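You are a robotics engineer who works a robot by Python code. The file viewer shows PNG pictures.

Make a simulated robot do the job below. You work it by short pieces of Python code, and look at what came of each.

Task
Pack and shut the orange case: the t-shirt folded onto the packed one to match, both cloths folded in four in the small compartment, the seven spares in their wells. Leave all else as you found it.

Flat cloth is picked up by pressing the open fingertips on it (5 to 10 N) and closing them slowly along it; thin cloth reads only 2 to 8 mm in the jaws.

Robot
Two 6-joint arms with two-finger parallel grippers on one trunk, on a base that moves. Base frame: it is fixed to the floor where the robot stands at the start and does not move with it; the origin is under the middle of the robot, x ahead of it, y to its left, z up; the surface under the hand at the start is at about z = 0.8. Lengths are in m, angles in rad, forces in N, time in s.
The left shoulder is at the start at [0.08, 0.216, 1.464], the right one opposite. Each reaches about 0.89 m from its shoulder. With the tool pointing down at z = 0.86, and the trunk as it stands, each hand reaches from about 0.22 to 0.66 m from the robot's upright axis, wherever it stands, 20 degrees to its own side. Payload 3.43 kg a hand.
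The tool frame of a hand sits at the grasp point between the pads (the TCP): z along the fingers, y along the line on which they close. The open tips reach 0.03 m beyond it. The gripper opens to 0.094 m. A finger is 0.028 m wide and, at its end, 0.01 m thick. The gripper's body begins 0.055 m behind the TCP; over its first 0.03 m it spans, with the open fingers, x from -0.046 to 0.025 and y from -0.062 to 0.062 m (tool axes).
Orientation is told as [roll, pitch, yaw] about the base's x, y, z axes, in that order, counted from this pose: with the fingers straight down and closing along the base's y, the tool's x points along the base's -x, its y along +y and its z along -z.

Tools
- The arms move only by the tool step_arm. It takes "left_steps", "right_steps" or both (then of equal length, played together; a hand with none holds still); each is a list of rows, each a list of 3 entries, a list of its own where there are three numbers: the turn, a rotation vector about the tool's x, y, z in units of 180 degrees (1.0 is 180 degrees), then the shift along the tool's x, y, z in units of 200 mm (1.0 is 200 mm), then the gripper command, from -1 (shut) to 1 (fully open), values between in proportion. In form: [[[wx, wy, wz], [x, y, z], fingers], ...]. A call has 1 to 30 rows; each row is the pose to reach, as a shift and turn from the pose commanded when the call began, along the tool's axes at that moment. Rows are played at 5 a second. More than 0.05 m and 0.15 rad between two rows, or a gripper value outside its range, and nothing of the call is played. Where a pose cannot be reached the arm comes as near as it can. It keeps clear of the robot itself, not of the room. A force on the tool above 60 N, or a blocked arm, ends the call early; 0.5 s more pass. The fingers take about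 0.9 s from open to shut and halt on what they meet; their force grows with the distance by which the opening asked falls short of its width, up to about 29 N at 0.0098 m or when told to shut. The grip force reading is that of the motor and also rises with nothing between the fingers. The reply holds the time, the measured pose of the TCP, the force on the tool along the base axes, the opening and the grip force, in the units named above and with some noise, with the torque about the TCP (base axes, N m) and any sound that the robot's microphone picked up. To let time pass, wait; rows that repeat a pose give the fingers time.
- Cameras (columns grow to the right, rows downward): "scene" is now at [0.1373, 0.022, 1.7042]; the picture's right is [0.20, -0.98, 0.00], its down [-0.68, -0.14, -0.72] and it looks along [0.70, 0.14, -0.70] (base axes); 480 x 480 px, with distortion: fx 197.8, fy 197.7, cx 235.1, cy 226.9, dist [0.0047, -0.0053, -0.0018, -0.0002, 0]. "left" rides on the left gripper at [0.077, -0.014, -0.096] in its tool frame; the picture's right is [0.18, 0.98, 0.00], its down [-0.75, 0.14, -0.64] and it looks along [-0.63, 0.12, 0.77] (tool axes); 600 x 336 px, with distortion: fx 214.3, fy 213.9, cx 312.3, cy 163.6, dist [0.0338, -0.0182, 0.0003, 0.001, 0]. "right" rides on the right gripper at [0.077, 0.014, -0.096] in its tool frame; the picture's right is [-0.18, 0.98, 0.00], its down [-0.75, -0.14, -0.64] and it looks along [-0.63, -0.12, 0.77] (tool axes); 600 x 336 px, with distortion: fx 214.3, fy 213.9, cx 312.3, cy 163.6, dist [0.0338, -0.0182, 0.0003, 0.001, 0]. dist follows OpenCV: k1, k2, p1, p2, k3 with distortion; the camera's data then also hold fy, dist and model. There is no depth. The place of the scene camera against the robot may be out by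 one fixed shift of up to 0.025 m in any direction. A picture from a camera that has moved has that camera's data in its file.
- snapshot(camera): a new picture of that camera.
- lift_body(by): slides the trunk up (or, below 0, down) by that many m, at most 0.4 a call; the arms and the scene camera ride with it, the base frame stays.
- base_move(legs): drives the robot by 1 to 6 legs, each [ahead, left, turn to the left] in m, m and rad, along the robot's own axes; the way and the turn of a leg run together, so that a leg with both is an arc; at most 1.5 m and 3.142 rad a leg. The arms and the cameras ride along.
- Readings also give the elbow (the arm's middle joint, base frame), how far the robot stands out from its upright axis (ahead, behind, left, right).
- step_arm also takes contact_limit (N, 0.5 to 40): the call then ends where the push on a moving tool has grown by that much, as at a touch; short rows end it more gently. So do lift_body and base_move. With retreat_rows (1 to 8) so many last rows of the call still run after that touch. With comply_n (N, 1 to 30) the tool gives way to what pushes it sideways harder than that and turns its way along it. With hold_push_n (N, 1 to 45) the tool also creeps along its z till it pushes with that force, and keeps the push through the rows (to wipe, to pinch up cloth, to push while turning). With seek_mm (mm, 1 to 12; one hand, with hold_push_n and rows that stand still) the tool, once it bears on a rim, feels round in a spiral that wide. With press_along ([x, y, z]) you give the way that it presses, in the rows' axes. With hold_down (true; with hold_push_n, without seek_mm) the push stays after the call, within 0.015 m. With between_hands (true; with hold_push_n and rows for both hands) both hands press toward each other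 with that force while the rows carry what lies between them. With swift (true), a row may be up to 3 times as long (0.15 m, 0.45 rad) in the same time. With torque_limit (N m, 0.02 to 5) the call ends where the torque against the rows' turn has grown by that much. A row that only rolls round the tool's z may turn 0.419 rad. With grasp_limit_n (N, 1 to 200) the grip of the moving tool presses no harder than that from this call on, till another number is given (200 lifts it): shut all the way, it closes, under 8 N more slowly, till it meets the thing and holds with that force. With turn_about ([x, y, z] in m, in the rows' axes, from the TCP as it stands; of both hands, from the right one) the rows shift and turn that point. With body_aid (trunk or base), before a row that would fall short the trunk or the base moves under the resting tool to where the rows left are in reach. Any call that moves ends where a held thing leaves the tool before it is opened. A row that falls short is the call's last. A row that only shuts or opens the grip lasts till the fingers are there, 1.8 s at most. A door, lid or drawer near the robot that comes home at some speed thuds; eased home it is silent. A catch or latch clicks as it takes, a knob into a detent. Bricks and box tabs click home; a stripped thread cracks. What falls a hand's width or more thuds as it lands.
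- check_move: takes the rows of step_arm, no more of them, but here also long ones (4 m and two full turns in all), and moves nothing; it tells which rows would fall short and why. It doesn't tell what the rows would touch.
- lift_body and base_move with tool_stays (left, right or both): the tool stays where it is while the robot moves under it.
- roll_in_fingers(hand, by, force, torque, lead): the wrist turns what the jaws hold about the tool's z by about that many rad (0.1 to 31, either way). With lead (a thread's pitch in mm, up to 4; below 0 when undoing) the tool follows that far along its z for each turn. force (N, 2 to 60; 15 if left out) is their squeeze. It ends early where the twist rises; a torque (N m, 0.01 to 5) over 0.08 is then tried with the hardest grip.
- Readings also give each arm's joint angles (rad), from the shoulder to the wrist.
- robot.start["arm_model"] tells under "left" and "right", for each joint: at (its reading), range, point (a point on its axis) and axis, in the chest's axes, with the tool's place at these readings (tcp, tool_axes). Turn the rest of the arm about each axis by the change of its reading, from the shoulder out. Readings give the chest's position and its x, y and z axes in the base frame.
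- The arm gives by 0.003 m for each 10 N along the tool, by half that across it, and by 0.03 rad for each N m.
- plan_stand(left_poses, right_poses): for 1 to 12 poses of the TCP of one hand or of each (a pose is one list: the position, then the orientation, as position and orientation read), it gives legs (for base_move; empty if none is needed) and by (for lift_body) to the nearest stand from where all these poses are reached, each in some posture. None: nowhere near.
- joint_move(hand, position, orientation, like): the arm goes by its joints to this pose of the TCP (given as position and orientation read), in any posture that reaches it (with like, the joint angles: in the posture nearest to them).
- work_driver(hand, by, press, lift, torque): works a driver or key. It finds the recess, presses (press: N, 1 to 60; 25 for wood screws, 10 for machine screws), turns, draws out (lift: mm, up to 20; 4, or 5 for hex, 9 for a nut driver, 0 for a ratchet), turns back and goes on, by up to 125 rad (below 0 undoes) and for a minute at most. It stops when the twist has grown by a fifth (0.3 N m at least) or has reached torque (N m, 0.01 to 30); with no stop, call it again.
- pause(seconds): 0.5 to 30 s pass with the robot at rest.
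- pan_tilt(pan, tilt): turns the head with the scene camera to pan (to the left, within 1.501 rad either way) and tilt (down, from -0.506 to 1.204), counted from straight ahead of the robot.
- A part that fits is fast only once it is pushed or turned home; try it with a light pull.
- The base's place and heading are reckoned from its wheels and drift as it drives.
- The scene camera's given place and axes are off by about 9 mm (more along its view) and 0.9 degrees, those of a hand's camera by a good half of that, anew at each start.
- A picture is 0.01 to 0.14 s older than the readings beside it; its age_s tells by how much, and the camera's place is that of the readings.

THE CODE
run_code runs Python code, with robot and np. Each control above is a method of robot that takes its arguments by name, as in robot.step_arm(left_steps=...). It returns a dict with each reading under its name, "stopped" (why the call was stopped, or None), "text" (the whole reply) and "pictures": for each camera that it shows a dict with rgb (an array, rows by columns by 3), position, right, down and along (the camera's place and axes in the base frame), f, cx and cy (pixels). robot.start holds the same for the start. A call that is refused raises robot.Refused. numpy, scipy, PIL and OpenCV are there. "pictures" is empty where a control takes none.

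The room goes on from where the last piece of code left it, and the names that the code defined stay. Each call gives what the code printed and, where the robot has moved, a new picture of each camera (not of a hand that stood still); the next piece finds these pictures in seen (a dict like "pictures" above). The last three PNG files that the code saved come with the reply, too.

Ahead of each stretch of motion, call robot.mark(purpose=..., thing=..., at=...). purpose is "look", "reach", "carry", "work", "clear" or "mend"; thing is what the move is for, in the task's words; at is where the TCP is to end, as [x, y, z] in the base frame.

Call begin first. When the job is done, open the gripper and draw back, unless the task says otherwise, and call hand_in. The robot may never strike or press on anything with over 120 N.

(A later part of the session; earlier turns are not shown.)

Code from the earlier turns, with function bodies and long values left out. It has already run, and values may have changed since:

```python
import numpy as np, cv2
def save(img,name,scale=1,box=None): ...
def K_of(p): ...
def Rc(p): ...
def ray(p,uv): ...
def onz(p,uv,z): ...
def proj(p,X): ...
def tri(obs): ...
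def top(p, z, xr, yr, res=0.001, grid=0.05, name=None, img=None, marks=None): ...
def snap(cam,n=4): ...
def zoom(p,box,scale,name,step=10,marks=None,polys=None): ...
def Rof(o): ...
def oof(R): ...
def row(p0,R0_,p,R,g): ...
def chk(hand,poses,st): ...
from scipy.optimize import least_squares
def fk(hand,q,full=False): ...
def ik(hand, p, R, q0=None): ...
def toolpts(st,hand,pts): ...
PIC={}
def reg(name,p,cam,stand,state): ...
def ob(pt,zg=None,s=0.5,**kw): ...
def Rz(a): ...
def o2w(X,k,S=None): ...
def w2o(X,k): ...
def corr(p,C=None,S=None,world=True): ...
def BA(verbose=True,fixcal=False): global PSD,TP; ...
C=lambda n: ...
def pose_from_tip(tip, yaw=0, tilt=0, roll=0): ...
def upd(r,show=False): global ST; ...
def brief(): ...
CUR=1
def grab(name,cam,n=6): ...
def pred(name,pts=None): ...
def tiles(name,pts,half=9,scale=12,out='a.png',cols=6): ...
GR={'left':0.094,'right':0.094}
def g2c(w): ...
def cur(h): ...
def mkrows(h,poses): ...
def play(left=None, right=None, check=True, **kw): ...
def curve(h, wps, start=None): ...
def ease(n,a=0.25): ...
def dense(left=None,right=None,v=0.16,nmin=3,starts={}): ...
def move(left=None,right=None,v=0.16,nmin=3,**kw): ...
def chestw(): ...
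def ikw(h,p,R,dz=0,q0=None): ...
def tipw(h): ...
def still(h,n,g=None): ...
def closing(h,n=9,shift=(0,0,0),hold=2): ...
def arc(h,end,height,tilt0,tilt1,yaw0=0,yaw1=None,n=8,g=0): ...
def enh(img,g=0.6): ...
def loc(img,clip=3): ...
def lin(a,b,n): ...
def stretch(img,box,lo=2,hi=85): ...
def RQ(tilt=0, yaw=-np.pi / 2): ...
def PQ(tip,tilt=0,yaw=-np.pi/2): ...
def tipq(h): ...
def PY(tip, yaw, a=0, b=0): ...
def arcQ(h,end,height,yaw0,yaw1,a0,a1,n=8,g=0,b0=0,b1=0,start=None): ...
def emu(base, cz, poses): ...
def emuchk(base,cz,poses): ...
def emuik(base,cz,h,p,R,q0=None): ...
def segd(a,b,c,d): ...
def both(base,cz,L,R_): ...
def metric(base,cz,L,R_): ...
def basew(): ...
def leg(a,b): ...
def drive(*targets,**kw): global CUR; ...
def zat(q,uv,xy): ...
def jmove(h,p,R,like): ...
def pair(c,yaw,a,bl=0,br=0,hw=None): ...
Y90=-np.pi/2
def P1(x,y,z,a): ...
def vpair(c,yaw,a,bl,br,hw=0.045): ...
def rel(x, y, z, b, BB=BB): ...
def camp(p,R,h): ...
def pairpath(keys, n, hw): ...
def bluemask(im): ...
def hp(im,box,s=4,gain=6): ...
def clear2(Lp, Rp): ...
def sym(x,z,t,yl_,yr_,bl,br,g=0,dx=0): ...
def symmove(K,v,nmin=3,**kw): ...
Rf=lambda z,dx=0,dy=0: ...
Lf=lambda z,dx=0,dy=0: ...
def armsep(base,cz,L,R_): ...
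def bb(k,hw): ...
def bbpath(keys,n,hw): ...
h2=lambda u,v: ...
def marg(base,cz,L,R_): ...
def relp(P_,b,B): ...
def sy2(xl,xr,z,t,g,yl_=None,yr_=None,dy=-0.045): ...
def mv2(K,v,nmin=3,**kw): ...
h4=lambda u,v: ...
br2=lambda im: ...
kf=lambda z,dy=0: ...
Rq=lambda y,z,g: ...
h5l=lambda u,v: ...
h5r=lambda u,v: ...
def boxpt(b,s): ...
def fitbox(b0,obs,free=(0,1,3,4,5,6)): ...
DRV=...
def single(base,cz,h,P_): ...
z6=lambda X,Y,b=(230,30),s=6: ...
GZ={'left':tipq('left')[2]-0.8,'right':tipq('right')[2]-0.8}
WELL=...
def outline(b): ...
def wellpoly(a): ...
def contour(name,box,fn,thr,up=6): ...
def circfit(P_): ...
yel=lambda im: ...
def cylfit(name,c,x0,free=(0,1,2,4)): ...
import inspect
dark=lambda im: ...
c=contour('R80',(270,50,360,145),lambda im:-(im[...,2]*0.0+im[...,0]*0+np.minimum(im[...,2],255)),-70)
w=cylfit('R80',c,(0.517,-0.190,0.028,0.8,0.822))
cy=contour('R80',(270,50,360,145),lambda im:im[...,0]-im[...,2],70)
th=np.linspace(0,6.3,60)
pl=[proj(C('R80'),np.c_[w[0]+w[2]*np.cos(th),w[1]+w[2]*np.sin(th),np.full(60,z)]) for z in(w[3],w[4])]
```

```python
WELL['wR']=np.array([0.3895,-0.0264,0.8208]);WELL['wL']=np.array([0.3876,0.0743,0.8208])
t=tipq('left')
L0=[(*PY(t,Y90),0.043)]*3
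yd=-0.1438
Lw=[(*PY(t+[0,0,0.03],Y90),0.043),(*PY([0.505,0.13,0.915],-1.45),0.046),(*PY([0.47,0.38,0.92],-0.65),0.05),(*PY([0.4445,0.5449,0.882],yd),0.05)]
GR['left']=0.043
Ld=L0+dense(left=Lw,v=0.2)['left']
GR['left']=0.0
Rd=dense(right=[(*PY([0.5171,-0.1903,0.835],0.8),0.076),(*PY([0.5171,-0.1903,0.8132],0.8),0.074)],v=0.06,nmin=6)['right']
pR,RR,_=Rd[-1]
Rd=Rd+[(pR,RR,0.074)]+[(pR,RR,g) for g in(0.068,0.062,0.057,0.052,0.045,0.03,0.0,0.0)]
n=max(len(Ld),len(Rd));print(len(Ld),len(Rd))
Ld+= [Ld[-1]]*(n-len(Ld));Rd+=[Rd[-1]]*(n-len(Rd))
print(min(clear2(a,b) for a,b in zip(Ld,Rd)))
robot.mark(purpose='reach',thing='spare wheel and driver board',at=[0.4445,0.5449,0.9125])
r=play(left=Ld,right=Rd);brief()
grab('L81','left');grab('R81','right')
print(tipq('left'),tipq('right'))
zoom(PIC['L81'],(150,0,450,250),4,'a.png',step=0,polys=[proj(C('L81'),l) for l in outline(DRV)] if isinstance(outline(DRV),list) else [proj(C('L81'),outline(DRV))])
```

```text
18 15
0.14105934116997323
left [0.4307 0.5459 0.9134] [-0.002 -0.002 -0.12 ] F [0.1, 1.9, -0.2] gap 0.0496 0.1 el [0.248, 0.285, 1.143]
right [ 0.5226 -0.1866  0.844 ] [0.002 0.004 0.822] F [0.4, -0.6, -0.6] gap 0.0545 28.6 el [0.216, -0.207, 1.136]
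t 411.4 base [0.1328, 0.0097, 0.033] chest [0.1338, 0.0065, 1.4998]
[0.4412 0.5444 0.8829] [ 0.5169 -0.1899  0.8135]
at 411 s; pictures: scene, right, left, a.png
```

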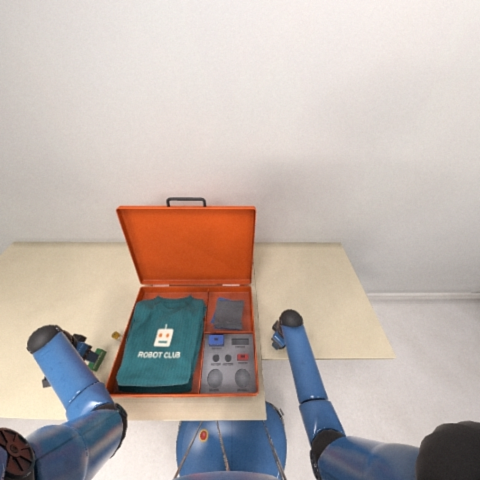

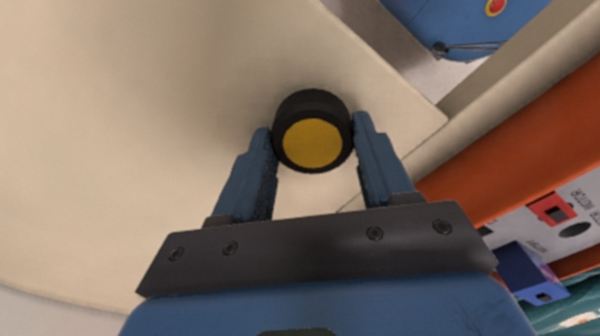

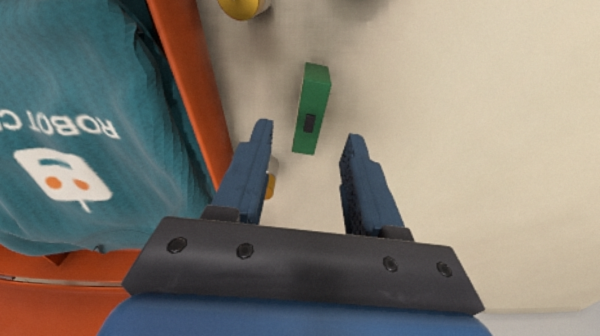

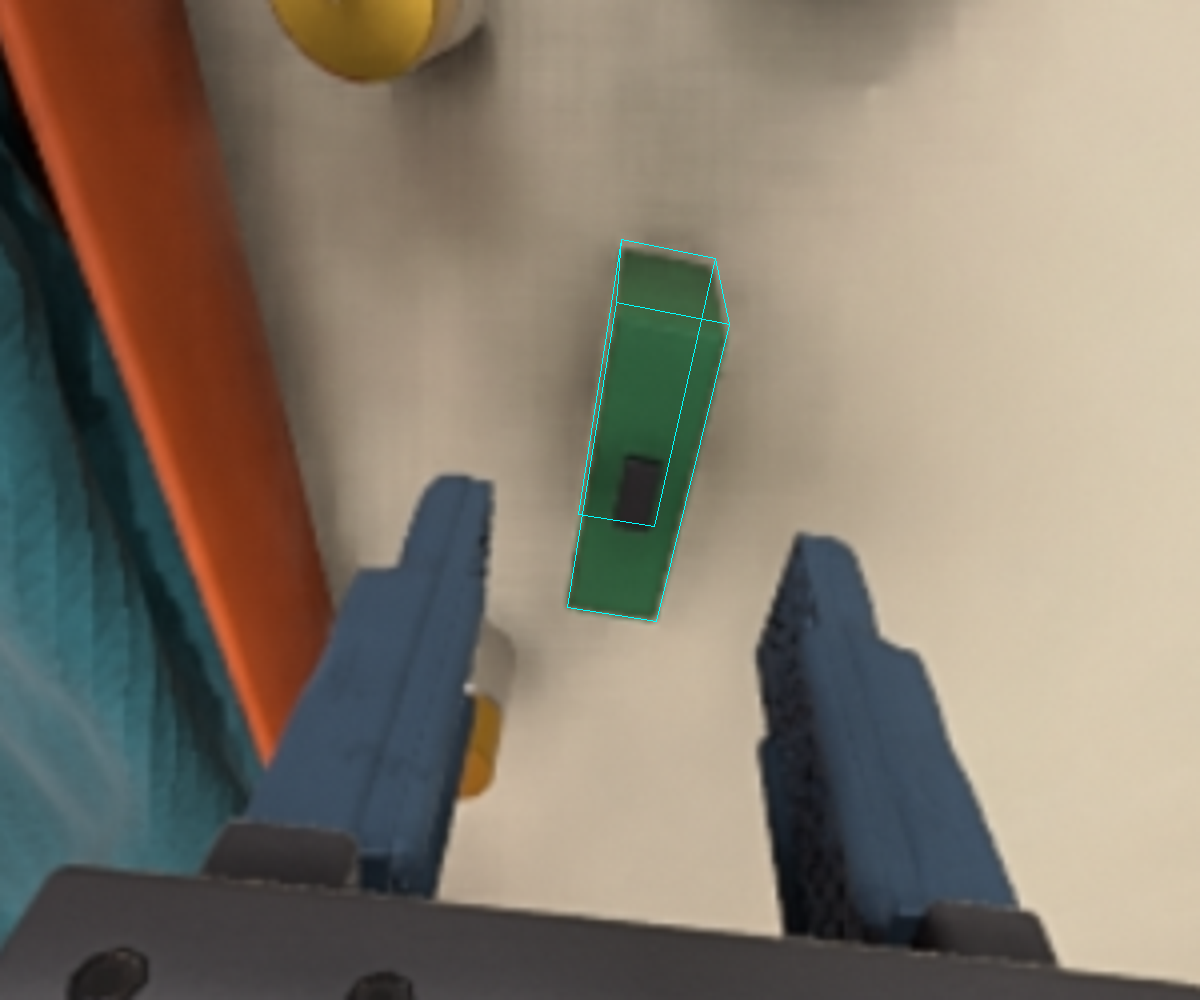

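```python
zoom(PIC['L81'],(280,50,345,165),9,'a.png',step=0)
c=contour('R81',(265,80,360,180),lambda im:-(np.maximum(im[...,2],0)),-45)
zoom(PIC['R81'],(255,75,375,185),8,'b.png',step=0,polys=[c])
cy=contour('R81',(270,100,360,180),lambda im:im[...,0]-im[...,2],60)
for z in(0.824,0.825,0.826):print(z,circfit(onz(C('R81'),cy,z)))
```

```text
0.824 (array([ 0.5187, -0.189 ]), np.float64(0.01969056924882312), np.float64(0.00013087775316230664))
0.825 (array([ 0.5181, -0.1894]), np.float64(0.019525845508970394), np.float64(0.00012978288014508612))
0.826 (array([ 0.5176, -0.1898]), np.float64(0.019361121769128502), np.float64(0.00012868800712786756))
at 411 s; pictures: a.png, b.png
```

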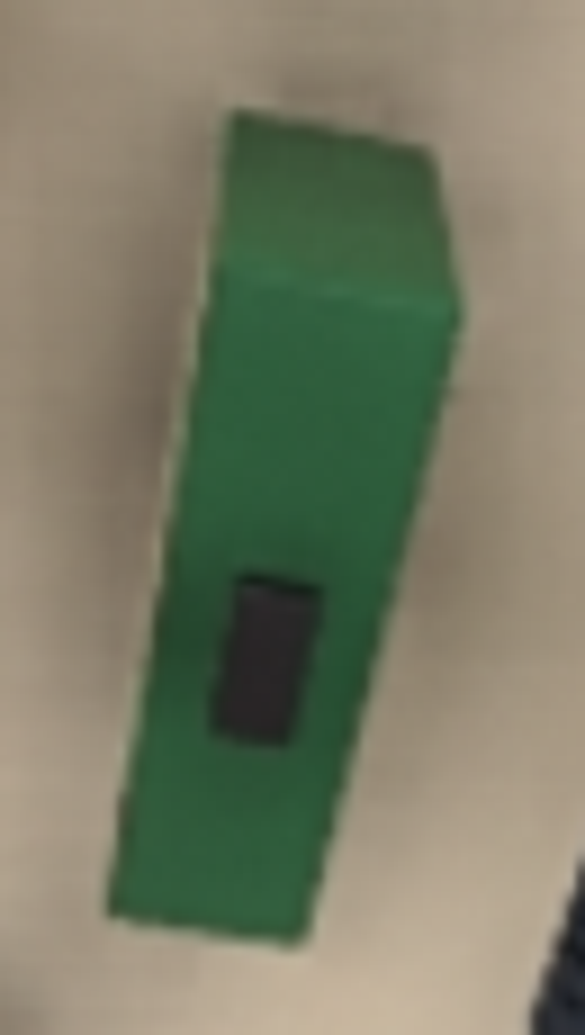

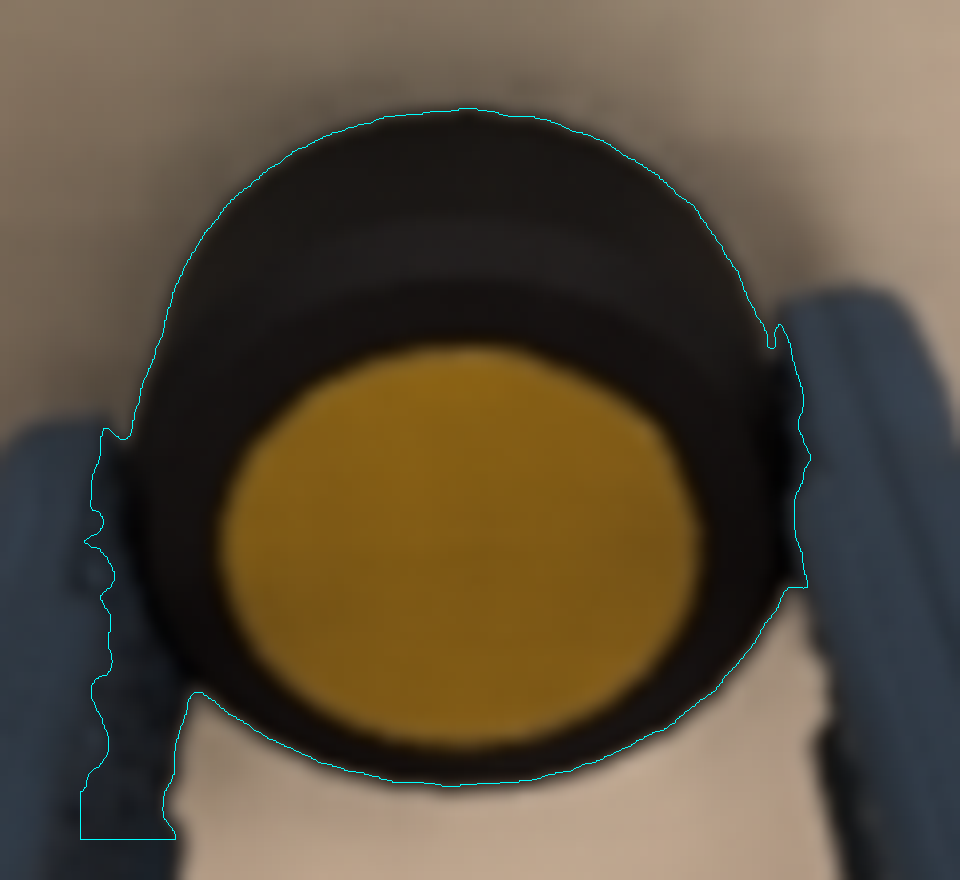

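```python
cc=c[(c[:,1]<113)|((c[:,1]>163)&(c[:,0]>284)&(c[:,0]<346))]
w=cylfit('R81',cc,(0.517,-0.190,0.028,0.8,0.821))
print(circfit(onz(C('R81'),c[c[:,1]<106],0.8)))
GZ['right']=tipq('right')[2]-0.8
print('in hand',w[:2]-tipq('right')[:2],GZ)
b=(280,50)
Z=lambda X,Y:np.array([b[0]+X/9-0.5,b[1]+Y/9-0.5])
q=C('L81')
obs=[(q,(-1,-1,0),Z(229,108)),(q,(-1,1,0),Z(431,149)),(q,(-1,1,1),Z(464,312)),(q,(-1,-1,1),Z(213,268)),(q,(1,-1,1),Z(107,916)),(q,(1,1,1),Z(306,947))]
D2=fitbox([0.4445,0.5449,0.8,-0.1438,0.0713,0.0215,0.0439],obs)
```

```text
[ 0.5178 -0.1898  0.0283  0.8     0.8216] rms 0.12799159719688194
(array([ 0.5178, -0.1898]), np.float64(0.028331141519685816), np.float64(8.396108844528926e-05))
in hand [0.0008 0.0002] {'left': np.float64(0.036900060999979556), 'right': np.float64(0.013500304999166324)}
[ 0.4443  0.5448  0.8    -0.1447  0.0671  0.021   0.0474] res [-0.2 -0.1 -0.   0.1 -0.   0.3  0.1 -0.3  0.1  0.1  0.  -0. ]
at 411 s; pictures: none, as the robot has not moved
```

```python
o2=[obs[i] for i in(0,1,4,5)]
D2=fitbox([0.4445,0.5449,0.8,-0.1438,0.070,0.0215,0.0439],o2,free=(0,1,3,5,6))
D3=fitbox([0.4445,0.5449,0.8,-0.1438,0.069,0.0215,0.0439],o2,free=(0,1,3,5,6))
print(np.round(wellpoly('drv2'),4))
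```

```text
[ 0.4457  0.5448  0.8    -0.1422  0.07    0.0212  0.0436] res [-0.2 -0.1  0.2  0.   0.2  0.1 -0.2 -0.1]
[ 0.4452  0.5448  0.8    -0.1437  0.069   0.0211  0.0449] res [-0.1 -0.1  0.1  0.1  0.1  0.1 -0.1 -0.1]
[[ 0.4987  0.0139  0.8213]
 [ 0.5221  0.0147  0.8209]
 [ 0.5224 -0.0575  0.8209]
 [ 0.499  -0.0577  0.8209]
 [ 0.4987  0.0139  0.8213]]
at 411 s; pictures: none, as the robot has not moved
```

```python
yd=-0.1425
Ld=dense(left=[(*PY([0.4452,0.5448,0.855],yd),0.046),(*PY([0.4454,0.5448,0.828],yd),0.042)],v=0.07,nmin=6)['left']
p_,R_,_=Ld[-1];Ld+=[(p_,R_,g) for g in(0.042,0.034,0.027,0.02,0.01,0,0,0)]
t=tipq('right');tg=np.array([0.3887,-0.0266])
Rw=[(*PY([t[0],t[1],0.85],0.8),0),(*PY([0.50,-0.165,0.895],0.8),0),(*PY([0.41,-0.05,0.898],0.8),0),(*PY([*tg,0.872],0.8),0),(*PY([*tg,0.829+GZ['right']],0.8),0)]
Rd=dense(right=Rw,v=0.12)['right']
print(len(Ld),len(Rd))
print(np.round([p+0.0305*R[:,2] for p,R,g in Rd],3))
n=max(len(Ld),len(Rd))+1
Ld+= [Ld[-1]]*(n-len(Ld));Rd+=[Rd[-1]]*(n-len(Rd))
robot.mark(purpose='carry',thing='spare wheel (right hand); left hand grips the driver board',at=[0.3887,-0.0266,0.873])
r=play(left=Ld,right=Rd);brief()
grab('L82','left');grab('R82','right')
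print(tipq('left'),tipq('right'))
zoom(PIC['R82'],(240,55,390,190),7,'a.png',step=0)
```

```text
14 15
[[ 0.517 -0.19   0.821]
 [ 0.517 -0.19   0.835]
 [ 0.517 -0.19   0.855]
 [ 0.51  -0.179  0.882]
 [ 0.499 -0.164  0.895]
 [ 0.487 -0.147  0.896]
 [ 0.472 -0.127  0.897]
 [ 0.455 -0.105  0.897]
 [ 0.437 -0.083  0.898]
 [ 0.42  -0.062  0.898]
 [ 0.405 -0.045  0.897]
 [ 0.39  -0.028  0.879]
 [ 0.389 -0.027  0.862]
 [ 0.389 -0.027  0.849]
 [ 0.389 -0.027  0.843]]
left [0.4352 0.5467 0.858 ] [ 0.002  0.002 -0.122] F [0.7, 2.8, 0.8] gap 0.021 28.0 el [0.256, 0.295, 1.146]
right [ 0.39   -0.0267  0.8721] [-0.005 -0.003  0.822] F [-0.7, -1.7, -0.7] gap 0.0545 28.7 el [0.175, -0.255, 1.142]
t 414.9 base [0.1328, 0.0097, 0.033] chest [0.1338, 0.0064, 1.4998]
[0.4457 0.5452 0.8275] [ 0.3882 -0.0272  0.8416]
at 415 s; pictures: scene, right, left, a.png
```

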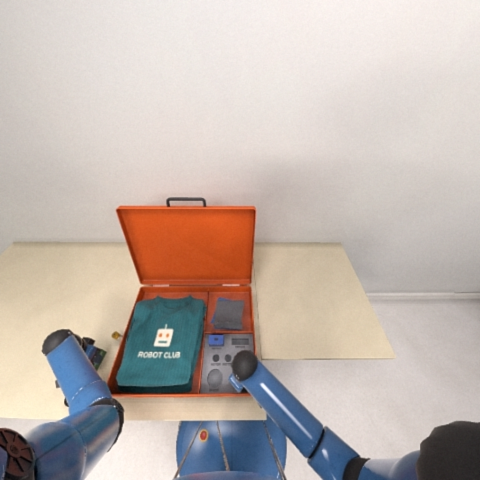

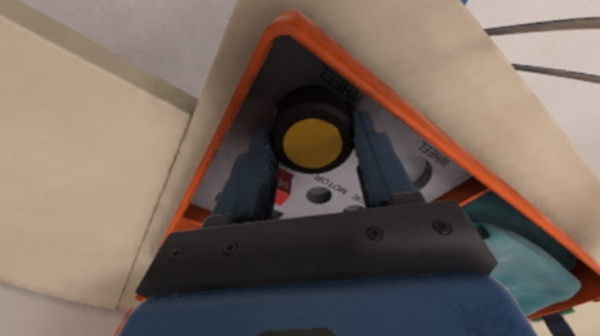

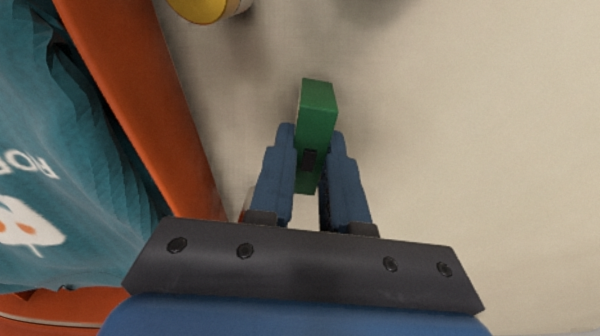

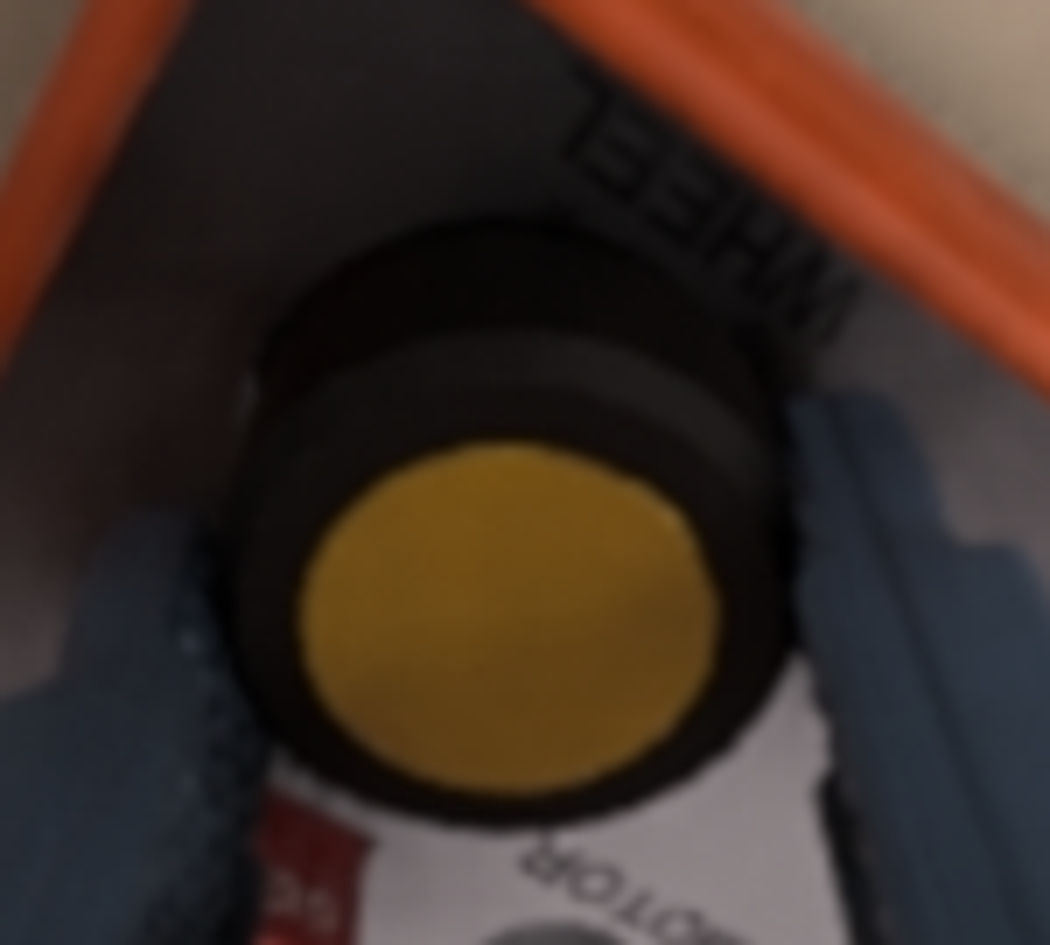

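```python
g=grab('R82','right',n=16)
im=PIC['R82']['rgb'].astype(np.float32)
imb=(255*np.clip(im/70,0,1)**0.7).astype(np.uint8)
q=C('R82');th=np.linspace(0,2*np.pi,80)
circ=lambda x,y,r,z:np.c_[x+r*np.cos(th),y+r*np.sin(th),np.full(len(th),z)]
t=tipq('right')
pl=[proj(q,circ(*WELL['wR'][:2],0.0293,0.8208))]
zoom(imb,(255,70,375,180),8,'a.png',step=0)
zoom(imb,(255,70,375,180),8,'b.png',step=0,polys=pl+[proj(q,circ(t[0]+0.0008,t[1]+0.0002,0.0283,t[2]-GZ['right']))])
top(q,0.8208,(0.335,0.47),(-0.08,0.12),0.0002,0.02,'c.png',img=(255*np.clip(im/160,0,1)**0.6).astype(np.uint8))
cy=contour('R82',(270,100,360,180),lambda im:im[...,0]-im[...,2],45)
print(circfit(onz(q,cy,t[2]-GZ['right']+0.0255)),t)
```

```text
(array([ 0.3888, -0.0268]), np.float64(0.01955329949220017), np.float64(0.0001630833037148656)) [ 0.3882 -0.0272  0.8416]
at 415 s; pictures: a.png, b.png, c.png
```

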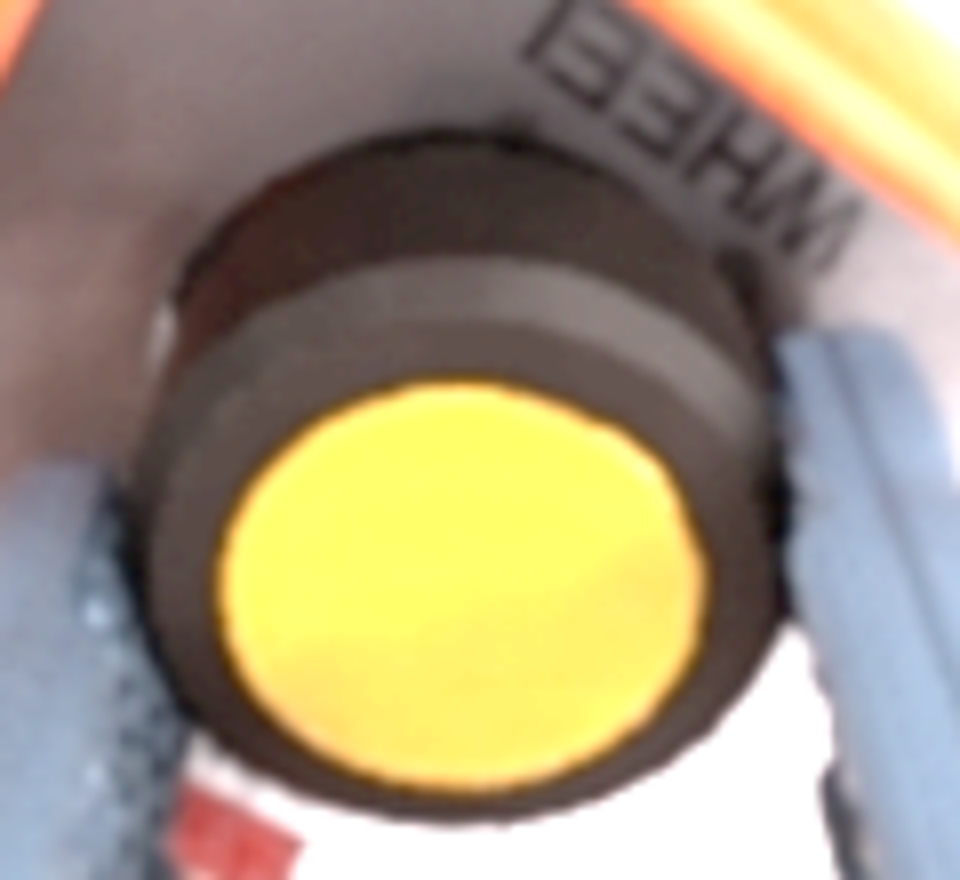

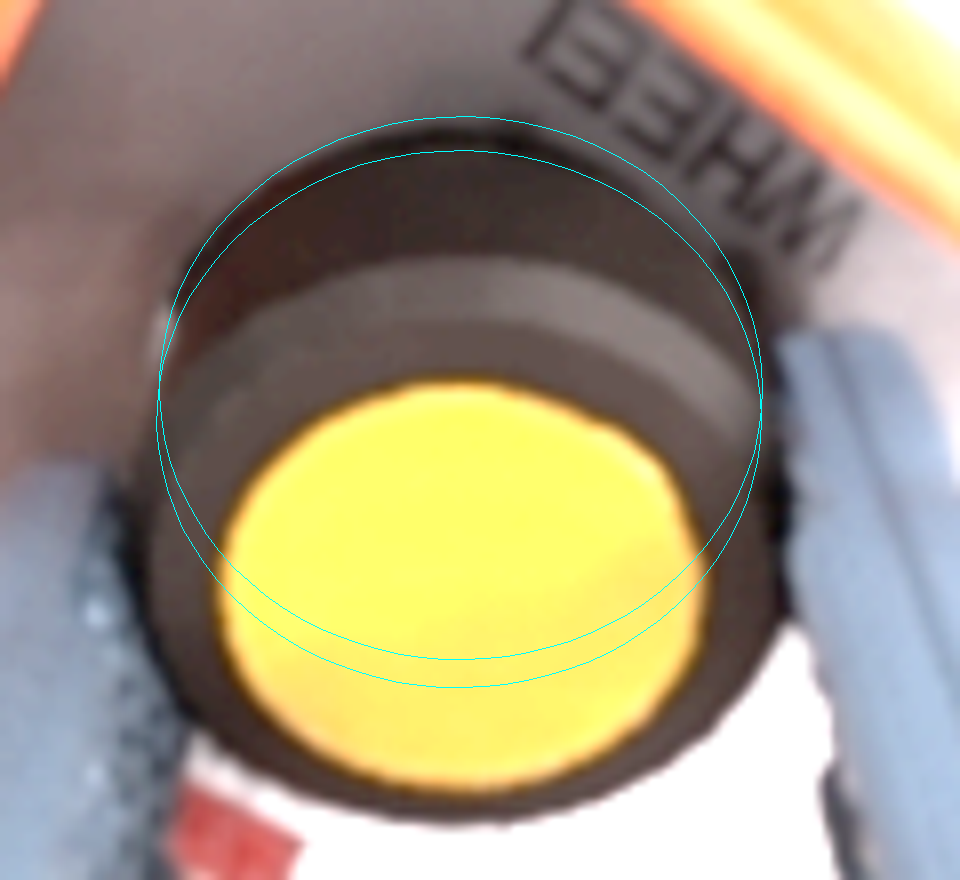

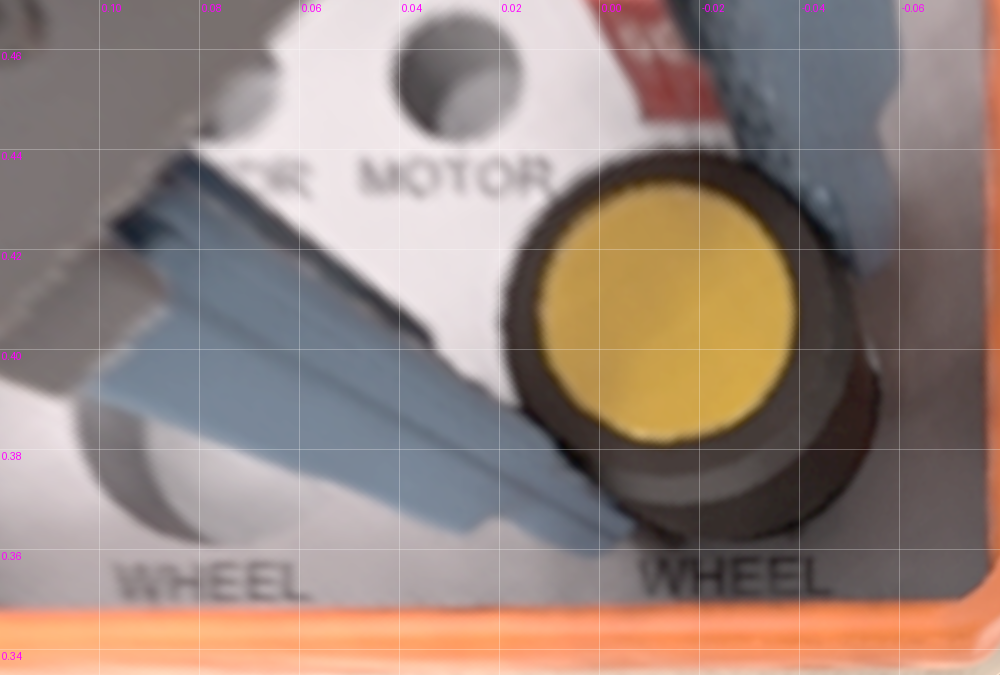

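```python
gray=im.mean(2)
def radial(q,img,c0,z,angs,r0,r1,sign=1):
    out=[]
    for a in angs:
        rs=np.arange(r0,r1,0.0001)
        P_=np.c_[c0[0]+rs*np.cos(a),c0[1]+rs*np.sin(a),np.full(len(rs),z)]
        uv=proj(q,P_).astype(np.float32)
        v=cv2.remap(img.astype(np.float32),uv[None,:,0],uv[None,:,1],cv2.INTER_CUBIC)[0]
        from scipy.ndimage import gaussian_filter1d
        d=sign*gaussian_filter1d(v,3,order=1);i=np.argmax(d);out.append(P_[i])
    return np.array(out)
angs=0.8+np.pi+np.linspace(-0.8,1.1,30)
E=radial(q,gray,(0.3895,-0.027),0.8208,angs,0.024,0.033)
print(np.round(np.linalg.norm(E[:,:2]-[0.3895,-0.027],axis=1),4))
print(circfit(E))
s=least_squares(lambda v:np.linalg.norm(E[:,:2]-v,axis=1)-0.029,[0.39,-0.027],loss='soft_l1',f_scale=0.0002);print(s.x)
# wheel's own bottom edge, from the picture at the grasp (same place in the camera)
cw=c[c[:,1]<106];Wb=onz(q,cw,t[2]-GZ['right']);print(circfit(Wb))
zoom(imb,(255,70,375,180),8,'a.png',step=0,polys=[proj(q,E),cw[np.argsort(cw[:,0])]])
```

```text
[0.0281 0.0323 0.0323 0.028  0.028  0.0281 0.0298 0.0297 0.0284 0.0281 0.0282 0.0282 0.0281 0.0283 0.0282 0.0283 0.0282 0.0283 0.0284 0.0287 0.0285 0.0289
 0.0289 0.0288 0.0291 0.0294 0.029  0.0289 0.0282 0.0279]
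(array([ 0.3899, -0.0254]), np.float64(0.030092518061682366), np.float64(0.000978148933189786))
[ 0.3903 -0.0268]
(array([ 0.3889, -0.0271]), np.float64(0.028252211109742083), np.float64(8.28428387512183e-05))
at 415 s; pictures: a.png
```

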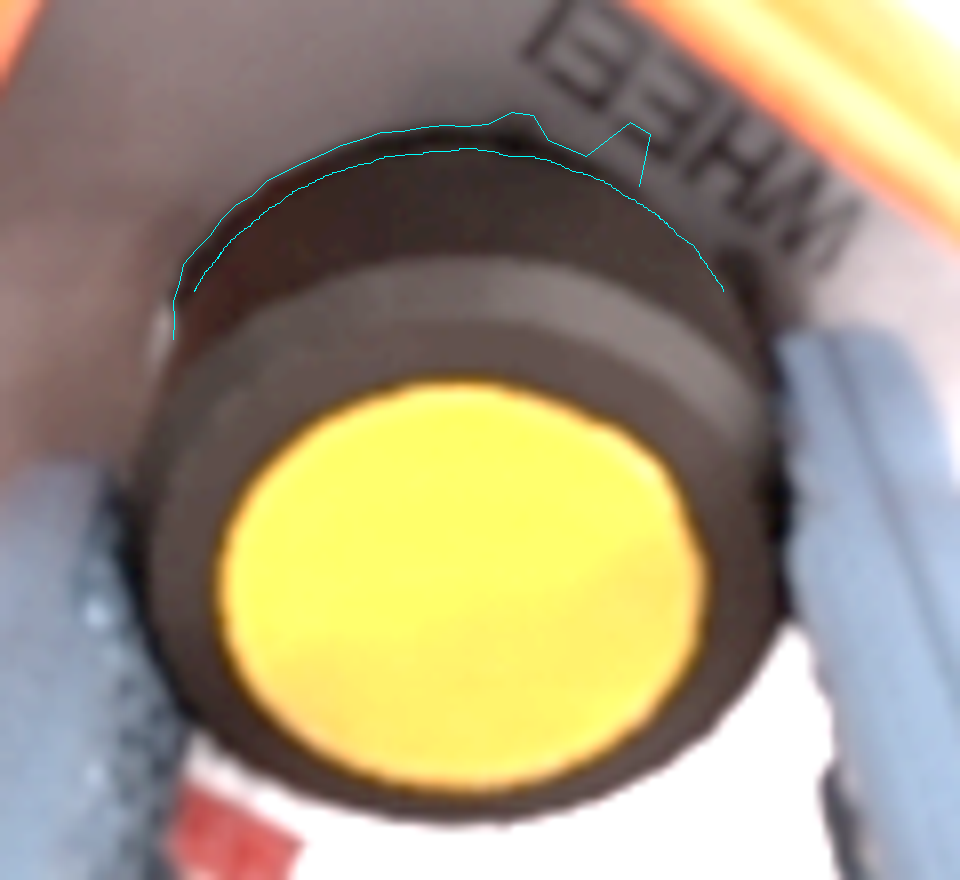

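```python
GZ['left']=tipq('left')[2]-0.8
t=tipq('right');tg=t[:2]+[0.0017,0.0]
robot.mark(purpose='carry',thing='spare wheel into its well',at=[float(tg[0]),float(tg[1]),0.852])
r=move(right=[(*PY([*tg,t[2]-0.004],0.8),0),(*PY([*tg,0.8055+GZ['right']],0.8),0)],v=0.025,nmin=6,contact_limit=7);brief()
print(tipq('right'),'bottom',tipq('right')[2]-GZ['right'])
grab('R83','right');zoom((255*np.clip(PIC['R83']['rgb']/110.,0,1)**0.7).astype(np.uint8),(240,55,390,190),6,'a.png',step=0)
```

```text
left [0.4353 0.5467 0.858 ] [ 0.002  0.002 -0.122] F [0.4, 2.9, 0.9] gap 0.021 28.3 el [0.257, 0.295, 1.146]
right [ 0.3925 -0.0263  0.8523] [ 0.    -0.003  0.824] F [3.4, -0.4, 5.6] gap 0.0545 28.5 el [0.179, -0.25, 1.141]
t 416.4 base [0.1329, 0.0097, 0.033] chest [0.1339, 0.0065, 1.4999]
[ 0.3906 -0.0267  0.8218] bottom 0.8082998322507307
at 416 s; pictures: scene, right, a.png
```

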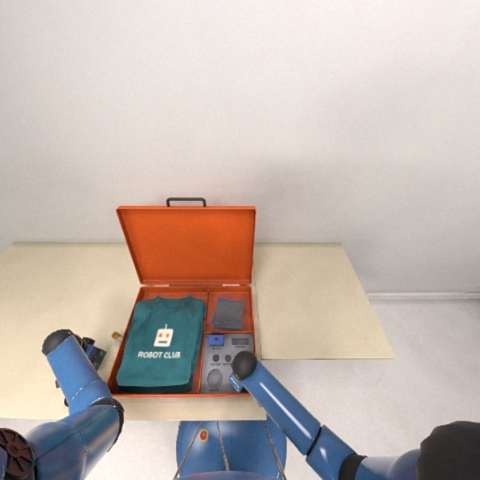

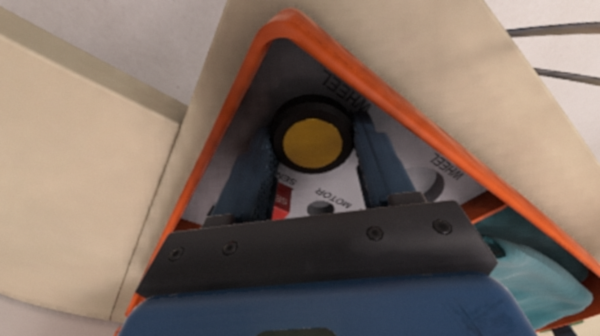

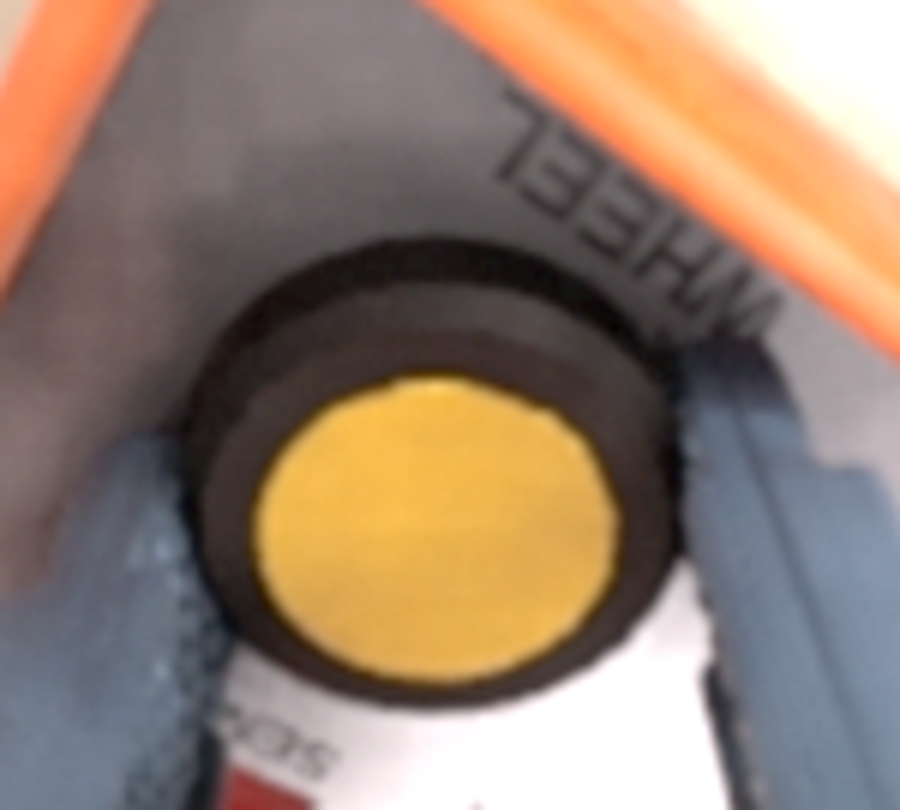

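```python
zoom(PIC['L82'],(275,65,355,205),7,'a.png',step=0,polys=[proj(C('L82'),l) for l in outline(D2)] if isinstance(outline(D2),list) else [proj(C('L82'),outline(D2))])
zoom(PIC['L82'],(275,65,355,205),7,'b.png',step=0)
```

```text
at 416 s; pictures: a.png, b.png
```

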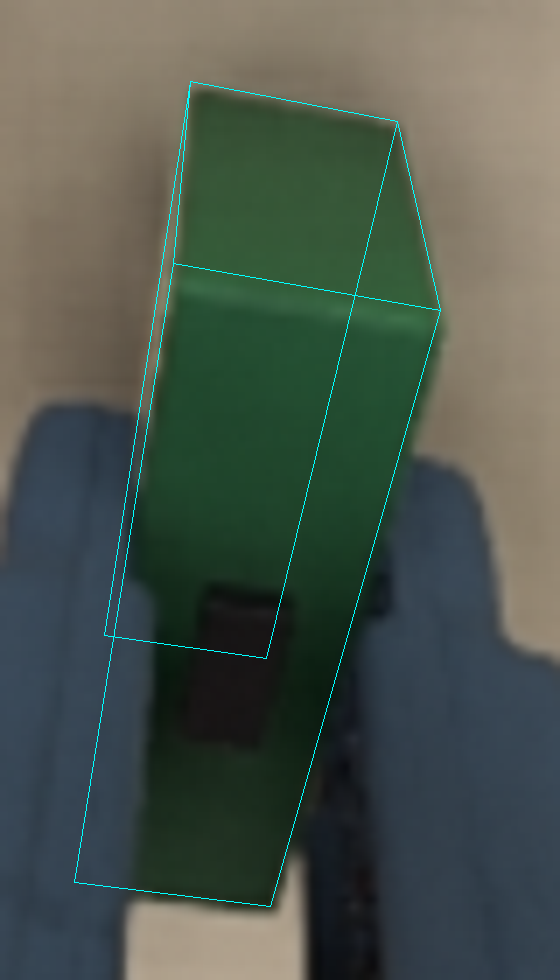

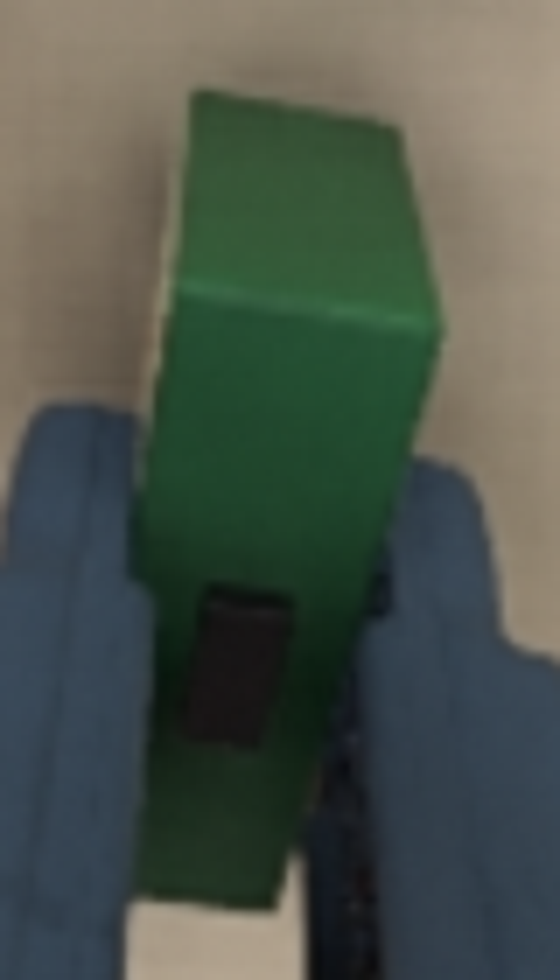

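```python
t=tipq('right')
R0=[(*PY(t,0.8),0.0615)]*3
GR['right']=0.0615
Rd=R0+dense(right=[(*PY(t+[0,0,0.03],0.8),0.0615),(*PY([0.395,-0.04,0.895],0.8),0.0615),(*PY([0.42,-0.26,0.95],0.4),0.0615)],v=0.18)['right']
GR['right']=0.0
t=tipq('left');tg=np.array([0.5109,-0.0213])
Lw=[(*PY([t[0],t[1],0.87],yd),0),(*PY([0.455,0.50,0.925],-0.25),0),(*PY([0.49,0.25,0.935],-0.95),0),(*PY([0.51,0.02,0.925],-1.52),0),(*PY([*tg,0.89],Y90),0),(*PY([*tg,0.829+GZ['left']],Y90),0)]
Ld=dense(left=Lw,v=0.17)['left']
print(len(Ld),len(Rd))
print(np.round([p+0.0305*R[:,2] for p,R,g in Ld],3))
n=max(len(Ld),len(Rd))+1
Ld+= [Ld[-1]]*(n-len(Ld));Rd+=[Rd[-1]]*(n-len(Rd))
print(min(clear2(a,b) for a,b in zip(Ld,Rd)))
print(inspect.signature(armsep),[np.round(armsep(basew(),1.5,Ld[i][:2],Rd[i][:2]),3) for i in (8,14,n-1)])
```

```text
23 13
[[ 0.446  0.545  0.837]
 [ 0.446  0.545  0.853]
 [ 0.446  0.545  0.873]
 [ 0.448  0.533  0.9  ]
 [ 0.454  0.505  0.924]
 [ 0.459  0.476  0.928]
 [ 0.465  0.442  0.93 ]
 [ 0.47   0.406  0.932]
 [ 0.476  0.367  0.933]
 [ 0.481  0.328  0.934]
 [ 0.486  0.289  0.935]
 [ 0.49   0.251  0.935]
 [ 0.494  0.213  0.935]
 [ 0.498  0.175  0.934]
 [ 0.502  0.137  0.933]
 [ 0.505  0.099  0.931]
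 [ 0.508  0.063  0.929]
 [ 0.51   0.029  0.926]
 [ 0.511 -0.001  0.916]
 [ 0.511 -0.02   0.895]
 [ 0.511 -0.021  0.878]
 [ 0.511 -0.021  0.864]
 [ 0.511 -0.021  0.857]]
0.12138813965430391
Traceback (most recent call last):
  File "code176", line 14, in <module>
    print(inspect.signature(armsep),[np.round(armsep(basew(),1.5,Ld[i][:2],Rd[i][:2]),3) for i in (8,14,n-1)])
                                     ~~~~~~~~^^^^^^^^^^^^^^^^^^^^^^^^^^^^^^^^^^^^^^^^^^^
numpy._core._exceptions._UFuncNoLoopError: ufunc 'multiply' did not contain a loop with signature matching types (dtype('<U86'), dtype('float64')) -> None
at 416 s; pictures: none, as the robot has not moved
```

```python
print(basew(),CUR)
```

```text
[0.1318 0.0149 0.0112] 12
at 416 s; pictures: none, as the robot has not moved
```

```python
ms=[marg(basew(),1.5,Ld[i],Rd[i]) for i in (8,12,16,20,n-1)];print(np.round(ms,3))
if min(m[1] for m in ms)>0.125:
    robot.mark(purpose='carry',thing='driver board (left hand); right hand lets go of the wheel',at=[0.5109,-0.0213,0.887])
    r=play(left=Ld,right=Rd);brief()
    grab('L84','left',n=12)
    print(tipq('left'),tipq('right'))
    q=C('L84')
    zoom((255*np.clip(PIC['L84']['rgb']/170.,0,1)**0.8).astype(np.uint8),(275,55,355,205),7,'a.png',step=0,polys=[proj(q,wellpoly('drv2'))])
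```

```text
[[-0.     0.399  1.942 -1.788 -0.381 -1.113]
 [-0.     0.409  1.981 -1.796 -0.074 -0.976]
 [-0.     0.334  1.808 -1.796 -0.525 -0.889]
 [-0.     0.255  1.486 -1.796 -0.708 -0.874]
 [-0.     0.255  1.408 -1.796 -0.708 -0.874]]
left [ 0.515  -0.0179  0.8869] [-0.002  0.    -1.543] F [-0.4, 0.8, 0.5] gap 0.021 28.9 el [0.267, 0.177, 1.144]
right [ 0.4265 -0.2594  0.9778] [0.004 0.    0.421] F [0.9, 0.7, -1.6] gap 0.0615 0.0 el [0.119, -0.18, 1.151]
t 422.4 base [0.1328, 0.0097, 0.033] chest [0.1339, 0.0063, 1.4998]
[ 0.5131 -0.0211  0.8564] [ 0.4194 -0.2605  0.9473]
at 422 s; pictures: scene, right, left, a.png
```

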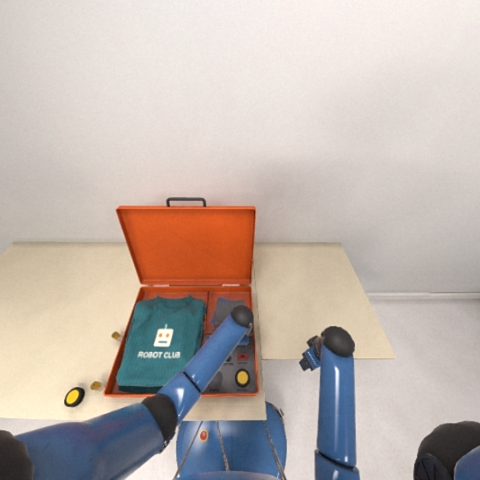

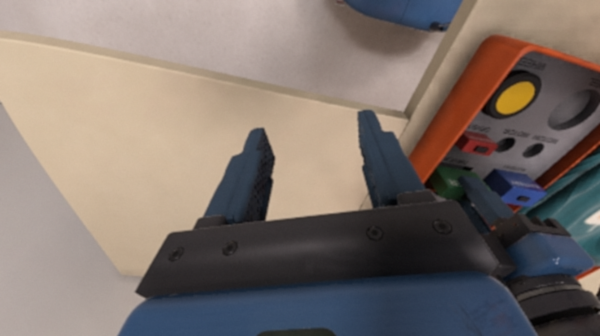

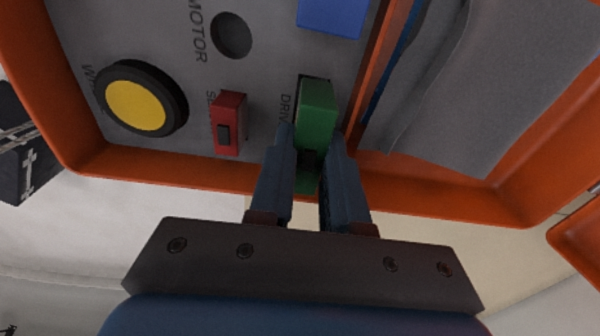

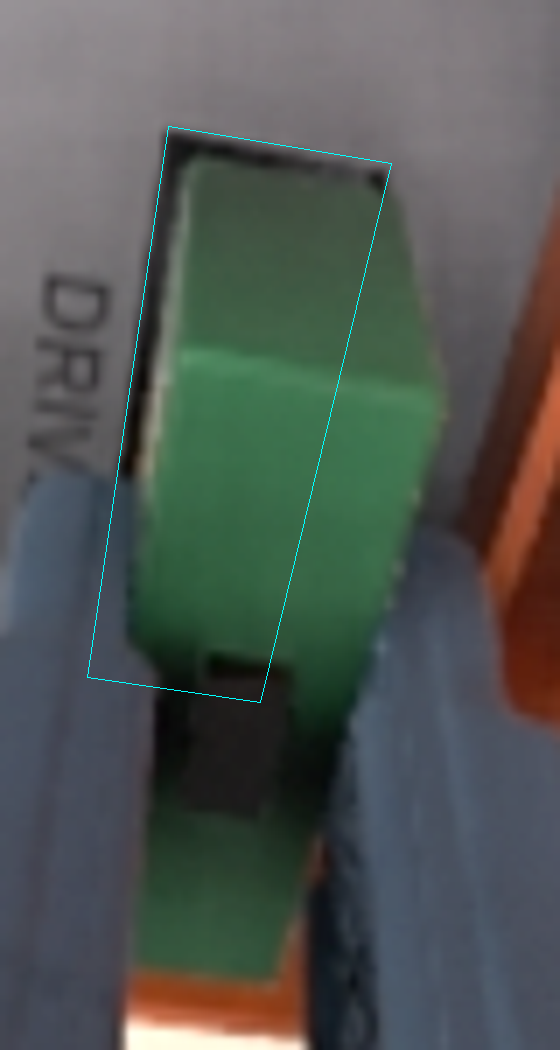

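```python
b=(275,55);Z=lambda X,Y,s=7:np.array([b[0]+X/s-0.5,b[1]+Y/s-0.5])
t=tipq('left');zb=t[2]-GZ['left']
wc=onz(q,[Z(166,133),Z(388,172)],0.8208);pc=onz(q,[Z(191,160),Z(400,199)],zb)
print(wc,wc.mean(0));print(pc,pc.mean(0))
print('well side',onz(q,[Z(117,470),Z(140,300)],0.8208))
print('part side top',onz(q,[Z(178,350),Z(443,400),Z(277,981)],zb+0.044))
top(q,0.8208,(0.48,0.54),(-0.04,0.03),0.0001,0.005,'a.png',img=(255*np.clip(PIC['L84']['rgb']/170.,0,1)**0.8).astype(np.uint8))
```

```text
[[0.4985 0.0131 0.8208]
 [0.5221 0.0137 0.8208]] [0.5103 0.0134 0.8208]
[[0.5014 0.0135 0.8289]
 [0.5227 0.0138 0.8289]] [0.512  0.0137 0.8289]
well side [[ 0.4987 -0.0264  0.8208]
 [ 0.4984 -0.005   0.8208]]
part side top [[ 0.5019  0.0133  0.8729]
 [ 0.5231  0.0132  0.8729]
 [ 0.5238 -0.0555  0.8729]]
at 422 s; pictures: a.png
```

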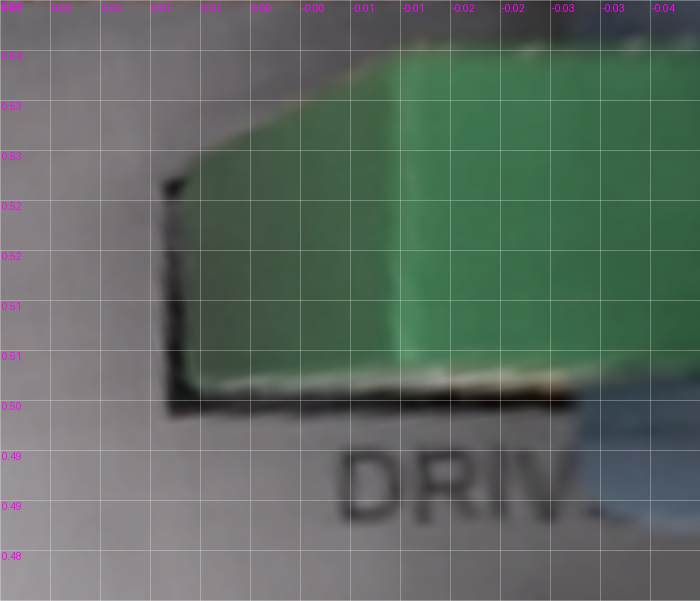

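```python
t=tipq('left');tg=t[:2]+[-0.0023,-0.0013]
robot.mark(purpose='carry',thing='driver board into its well',at=[float(tg[0]),float(tg[1]),0.866])
r=move(left=[(*PY([*tg,t[2]-0.004],Y90),0),(*PY([*tg,0.8055+GZ['left']],Y90),0)],v=0.025,nmin=6,contact_limit=7);brief()
print(tipq('left'),'bottom',tipq('left')[2]-GZ['left'])
grab('L85','left');zoom((255*np.clip(PIC['L85']['rgb']/170.,0,1)**0.8).astype(np.uint8),(240,45,390,205),5,'a.png',step=0)
```

```text
left [ 0.5128 -0.0194  0.866 ] [ 0.002  0.002 -1.552] F [-0.1, 1.6, 5.5] gap 0.021 28.3 el [0.27, 0.174, 1.145]
right [ 0.4261 -0.2591  0.978 ] [0.004 0.    0.422] F [0.8, 0.4, -2.4] gap 0.0615 0.0 el [0.119, -0.18, 1.151]
t 423.9 base [0.1328, 0.0098, 0.033] chest [0.1332, 0.0068, 1.5]
[ 0.511  -0.0225  0.8355] bottom 0.808
at 424 s; pictures: scene, left, a.png
```

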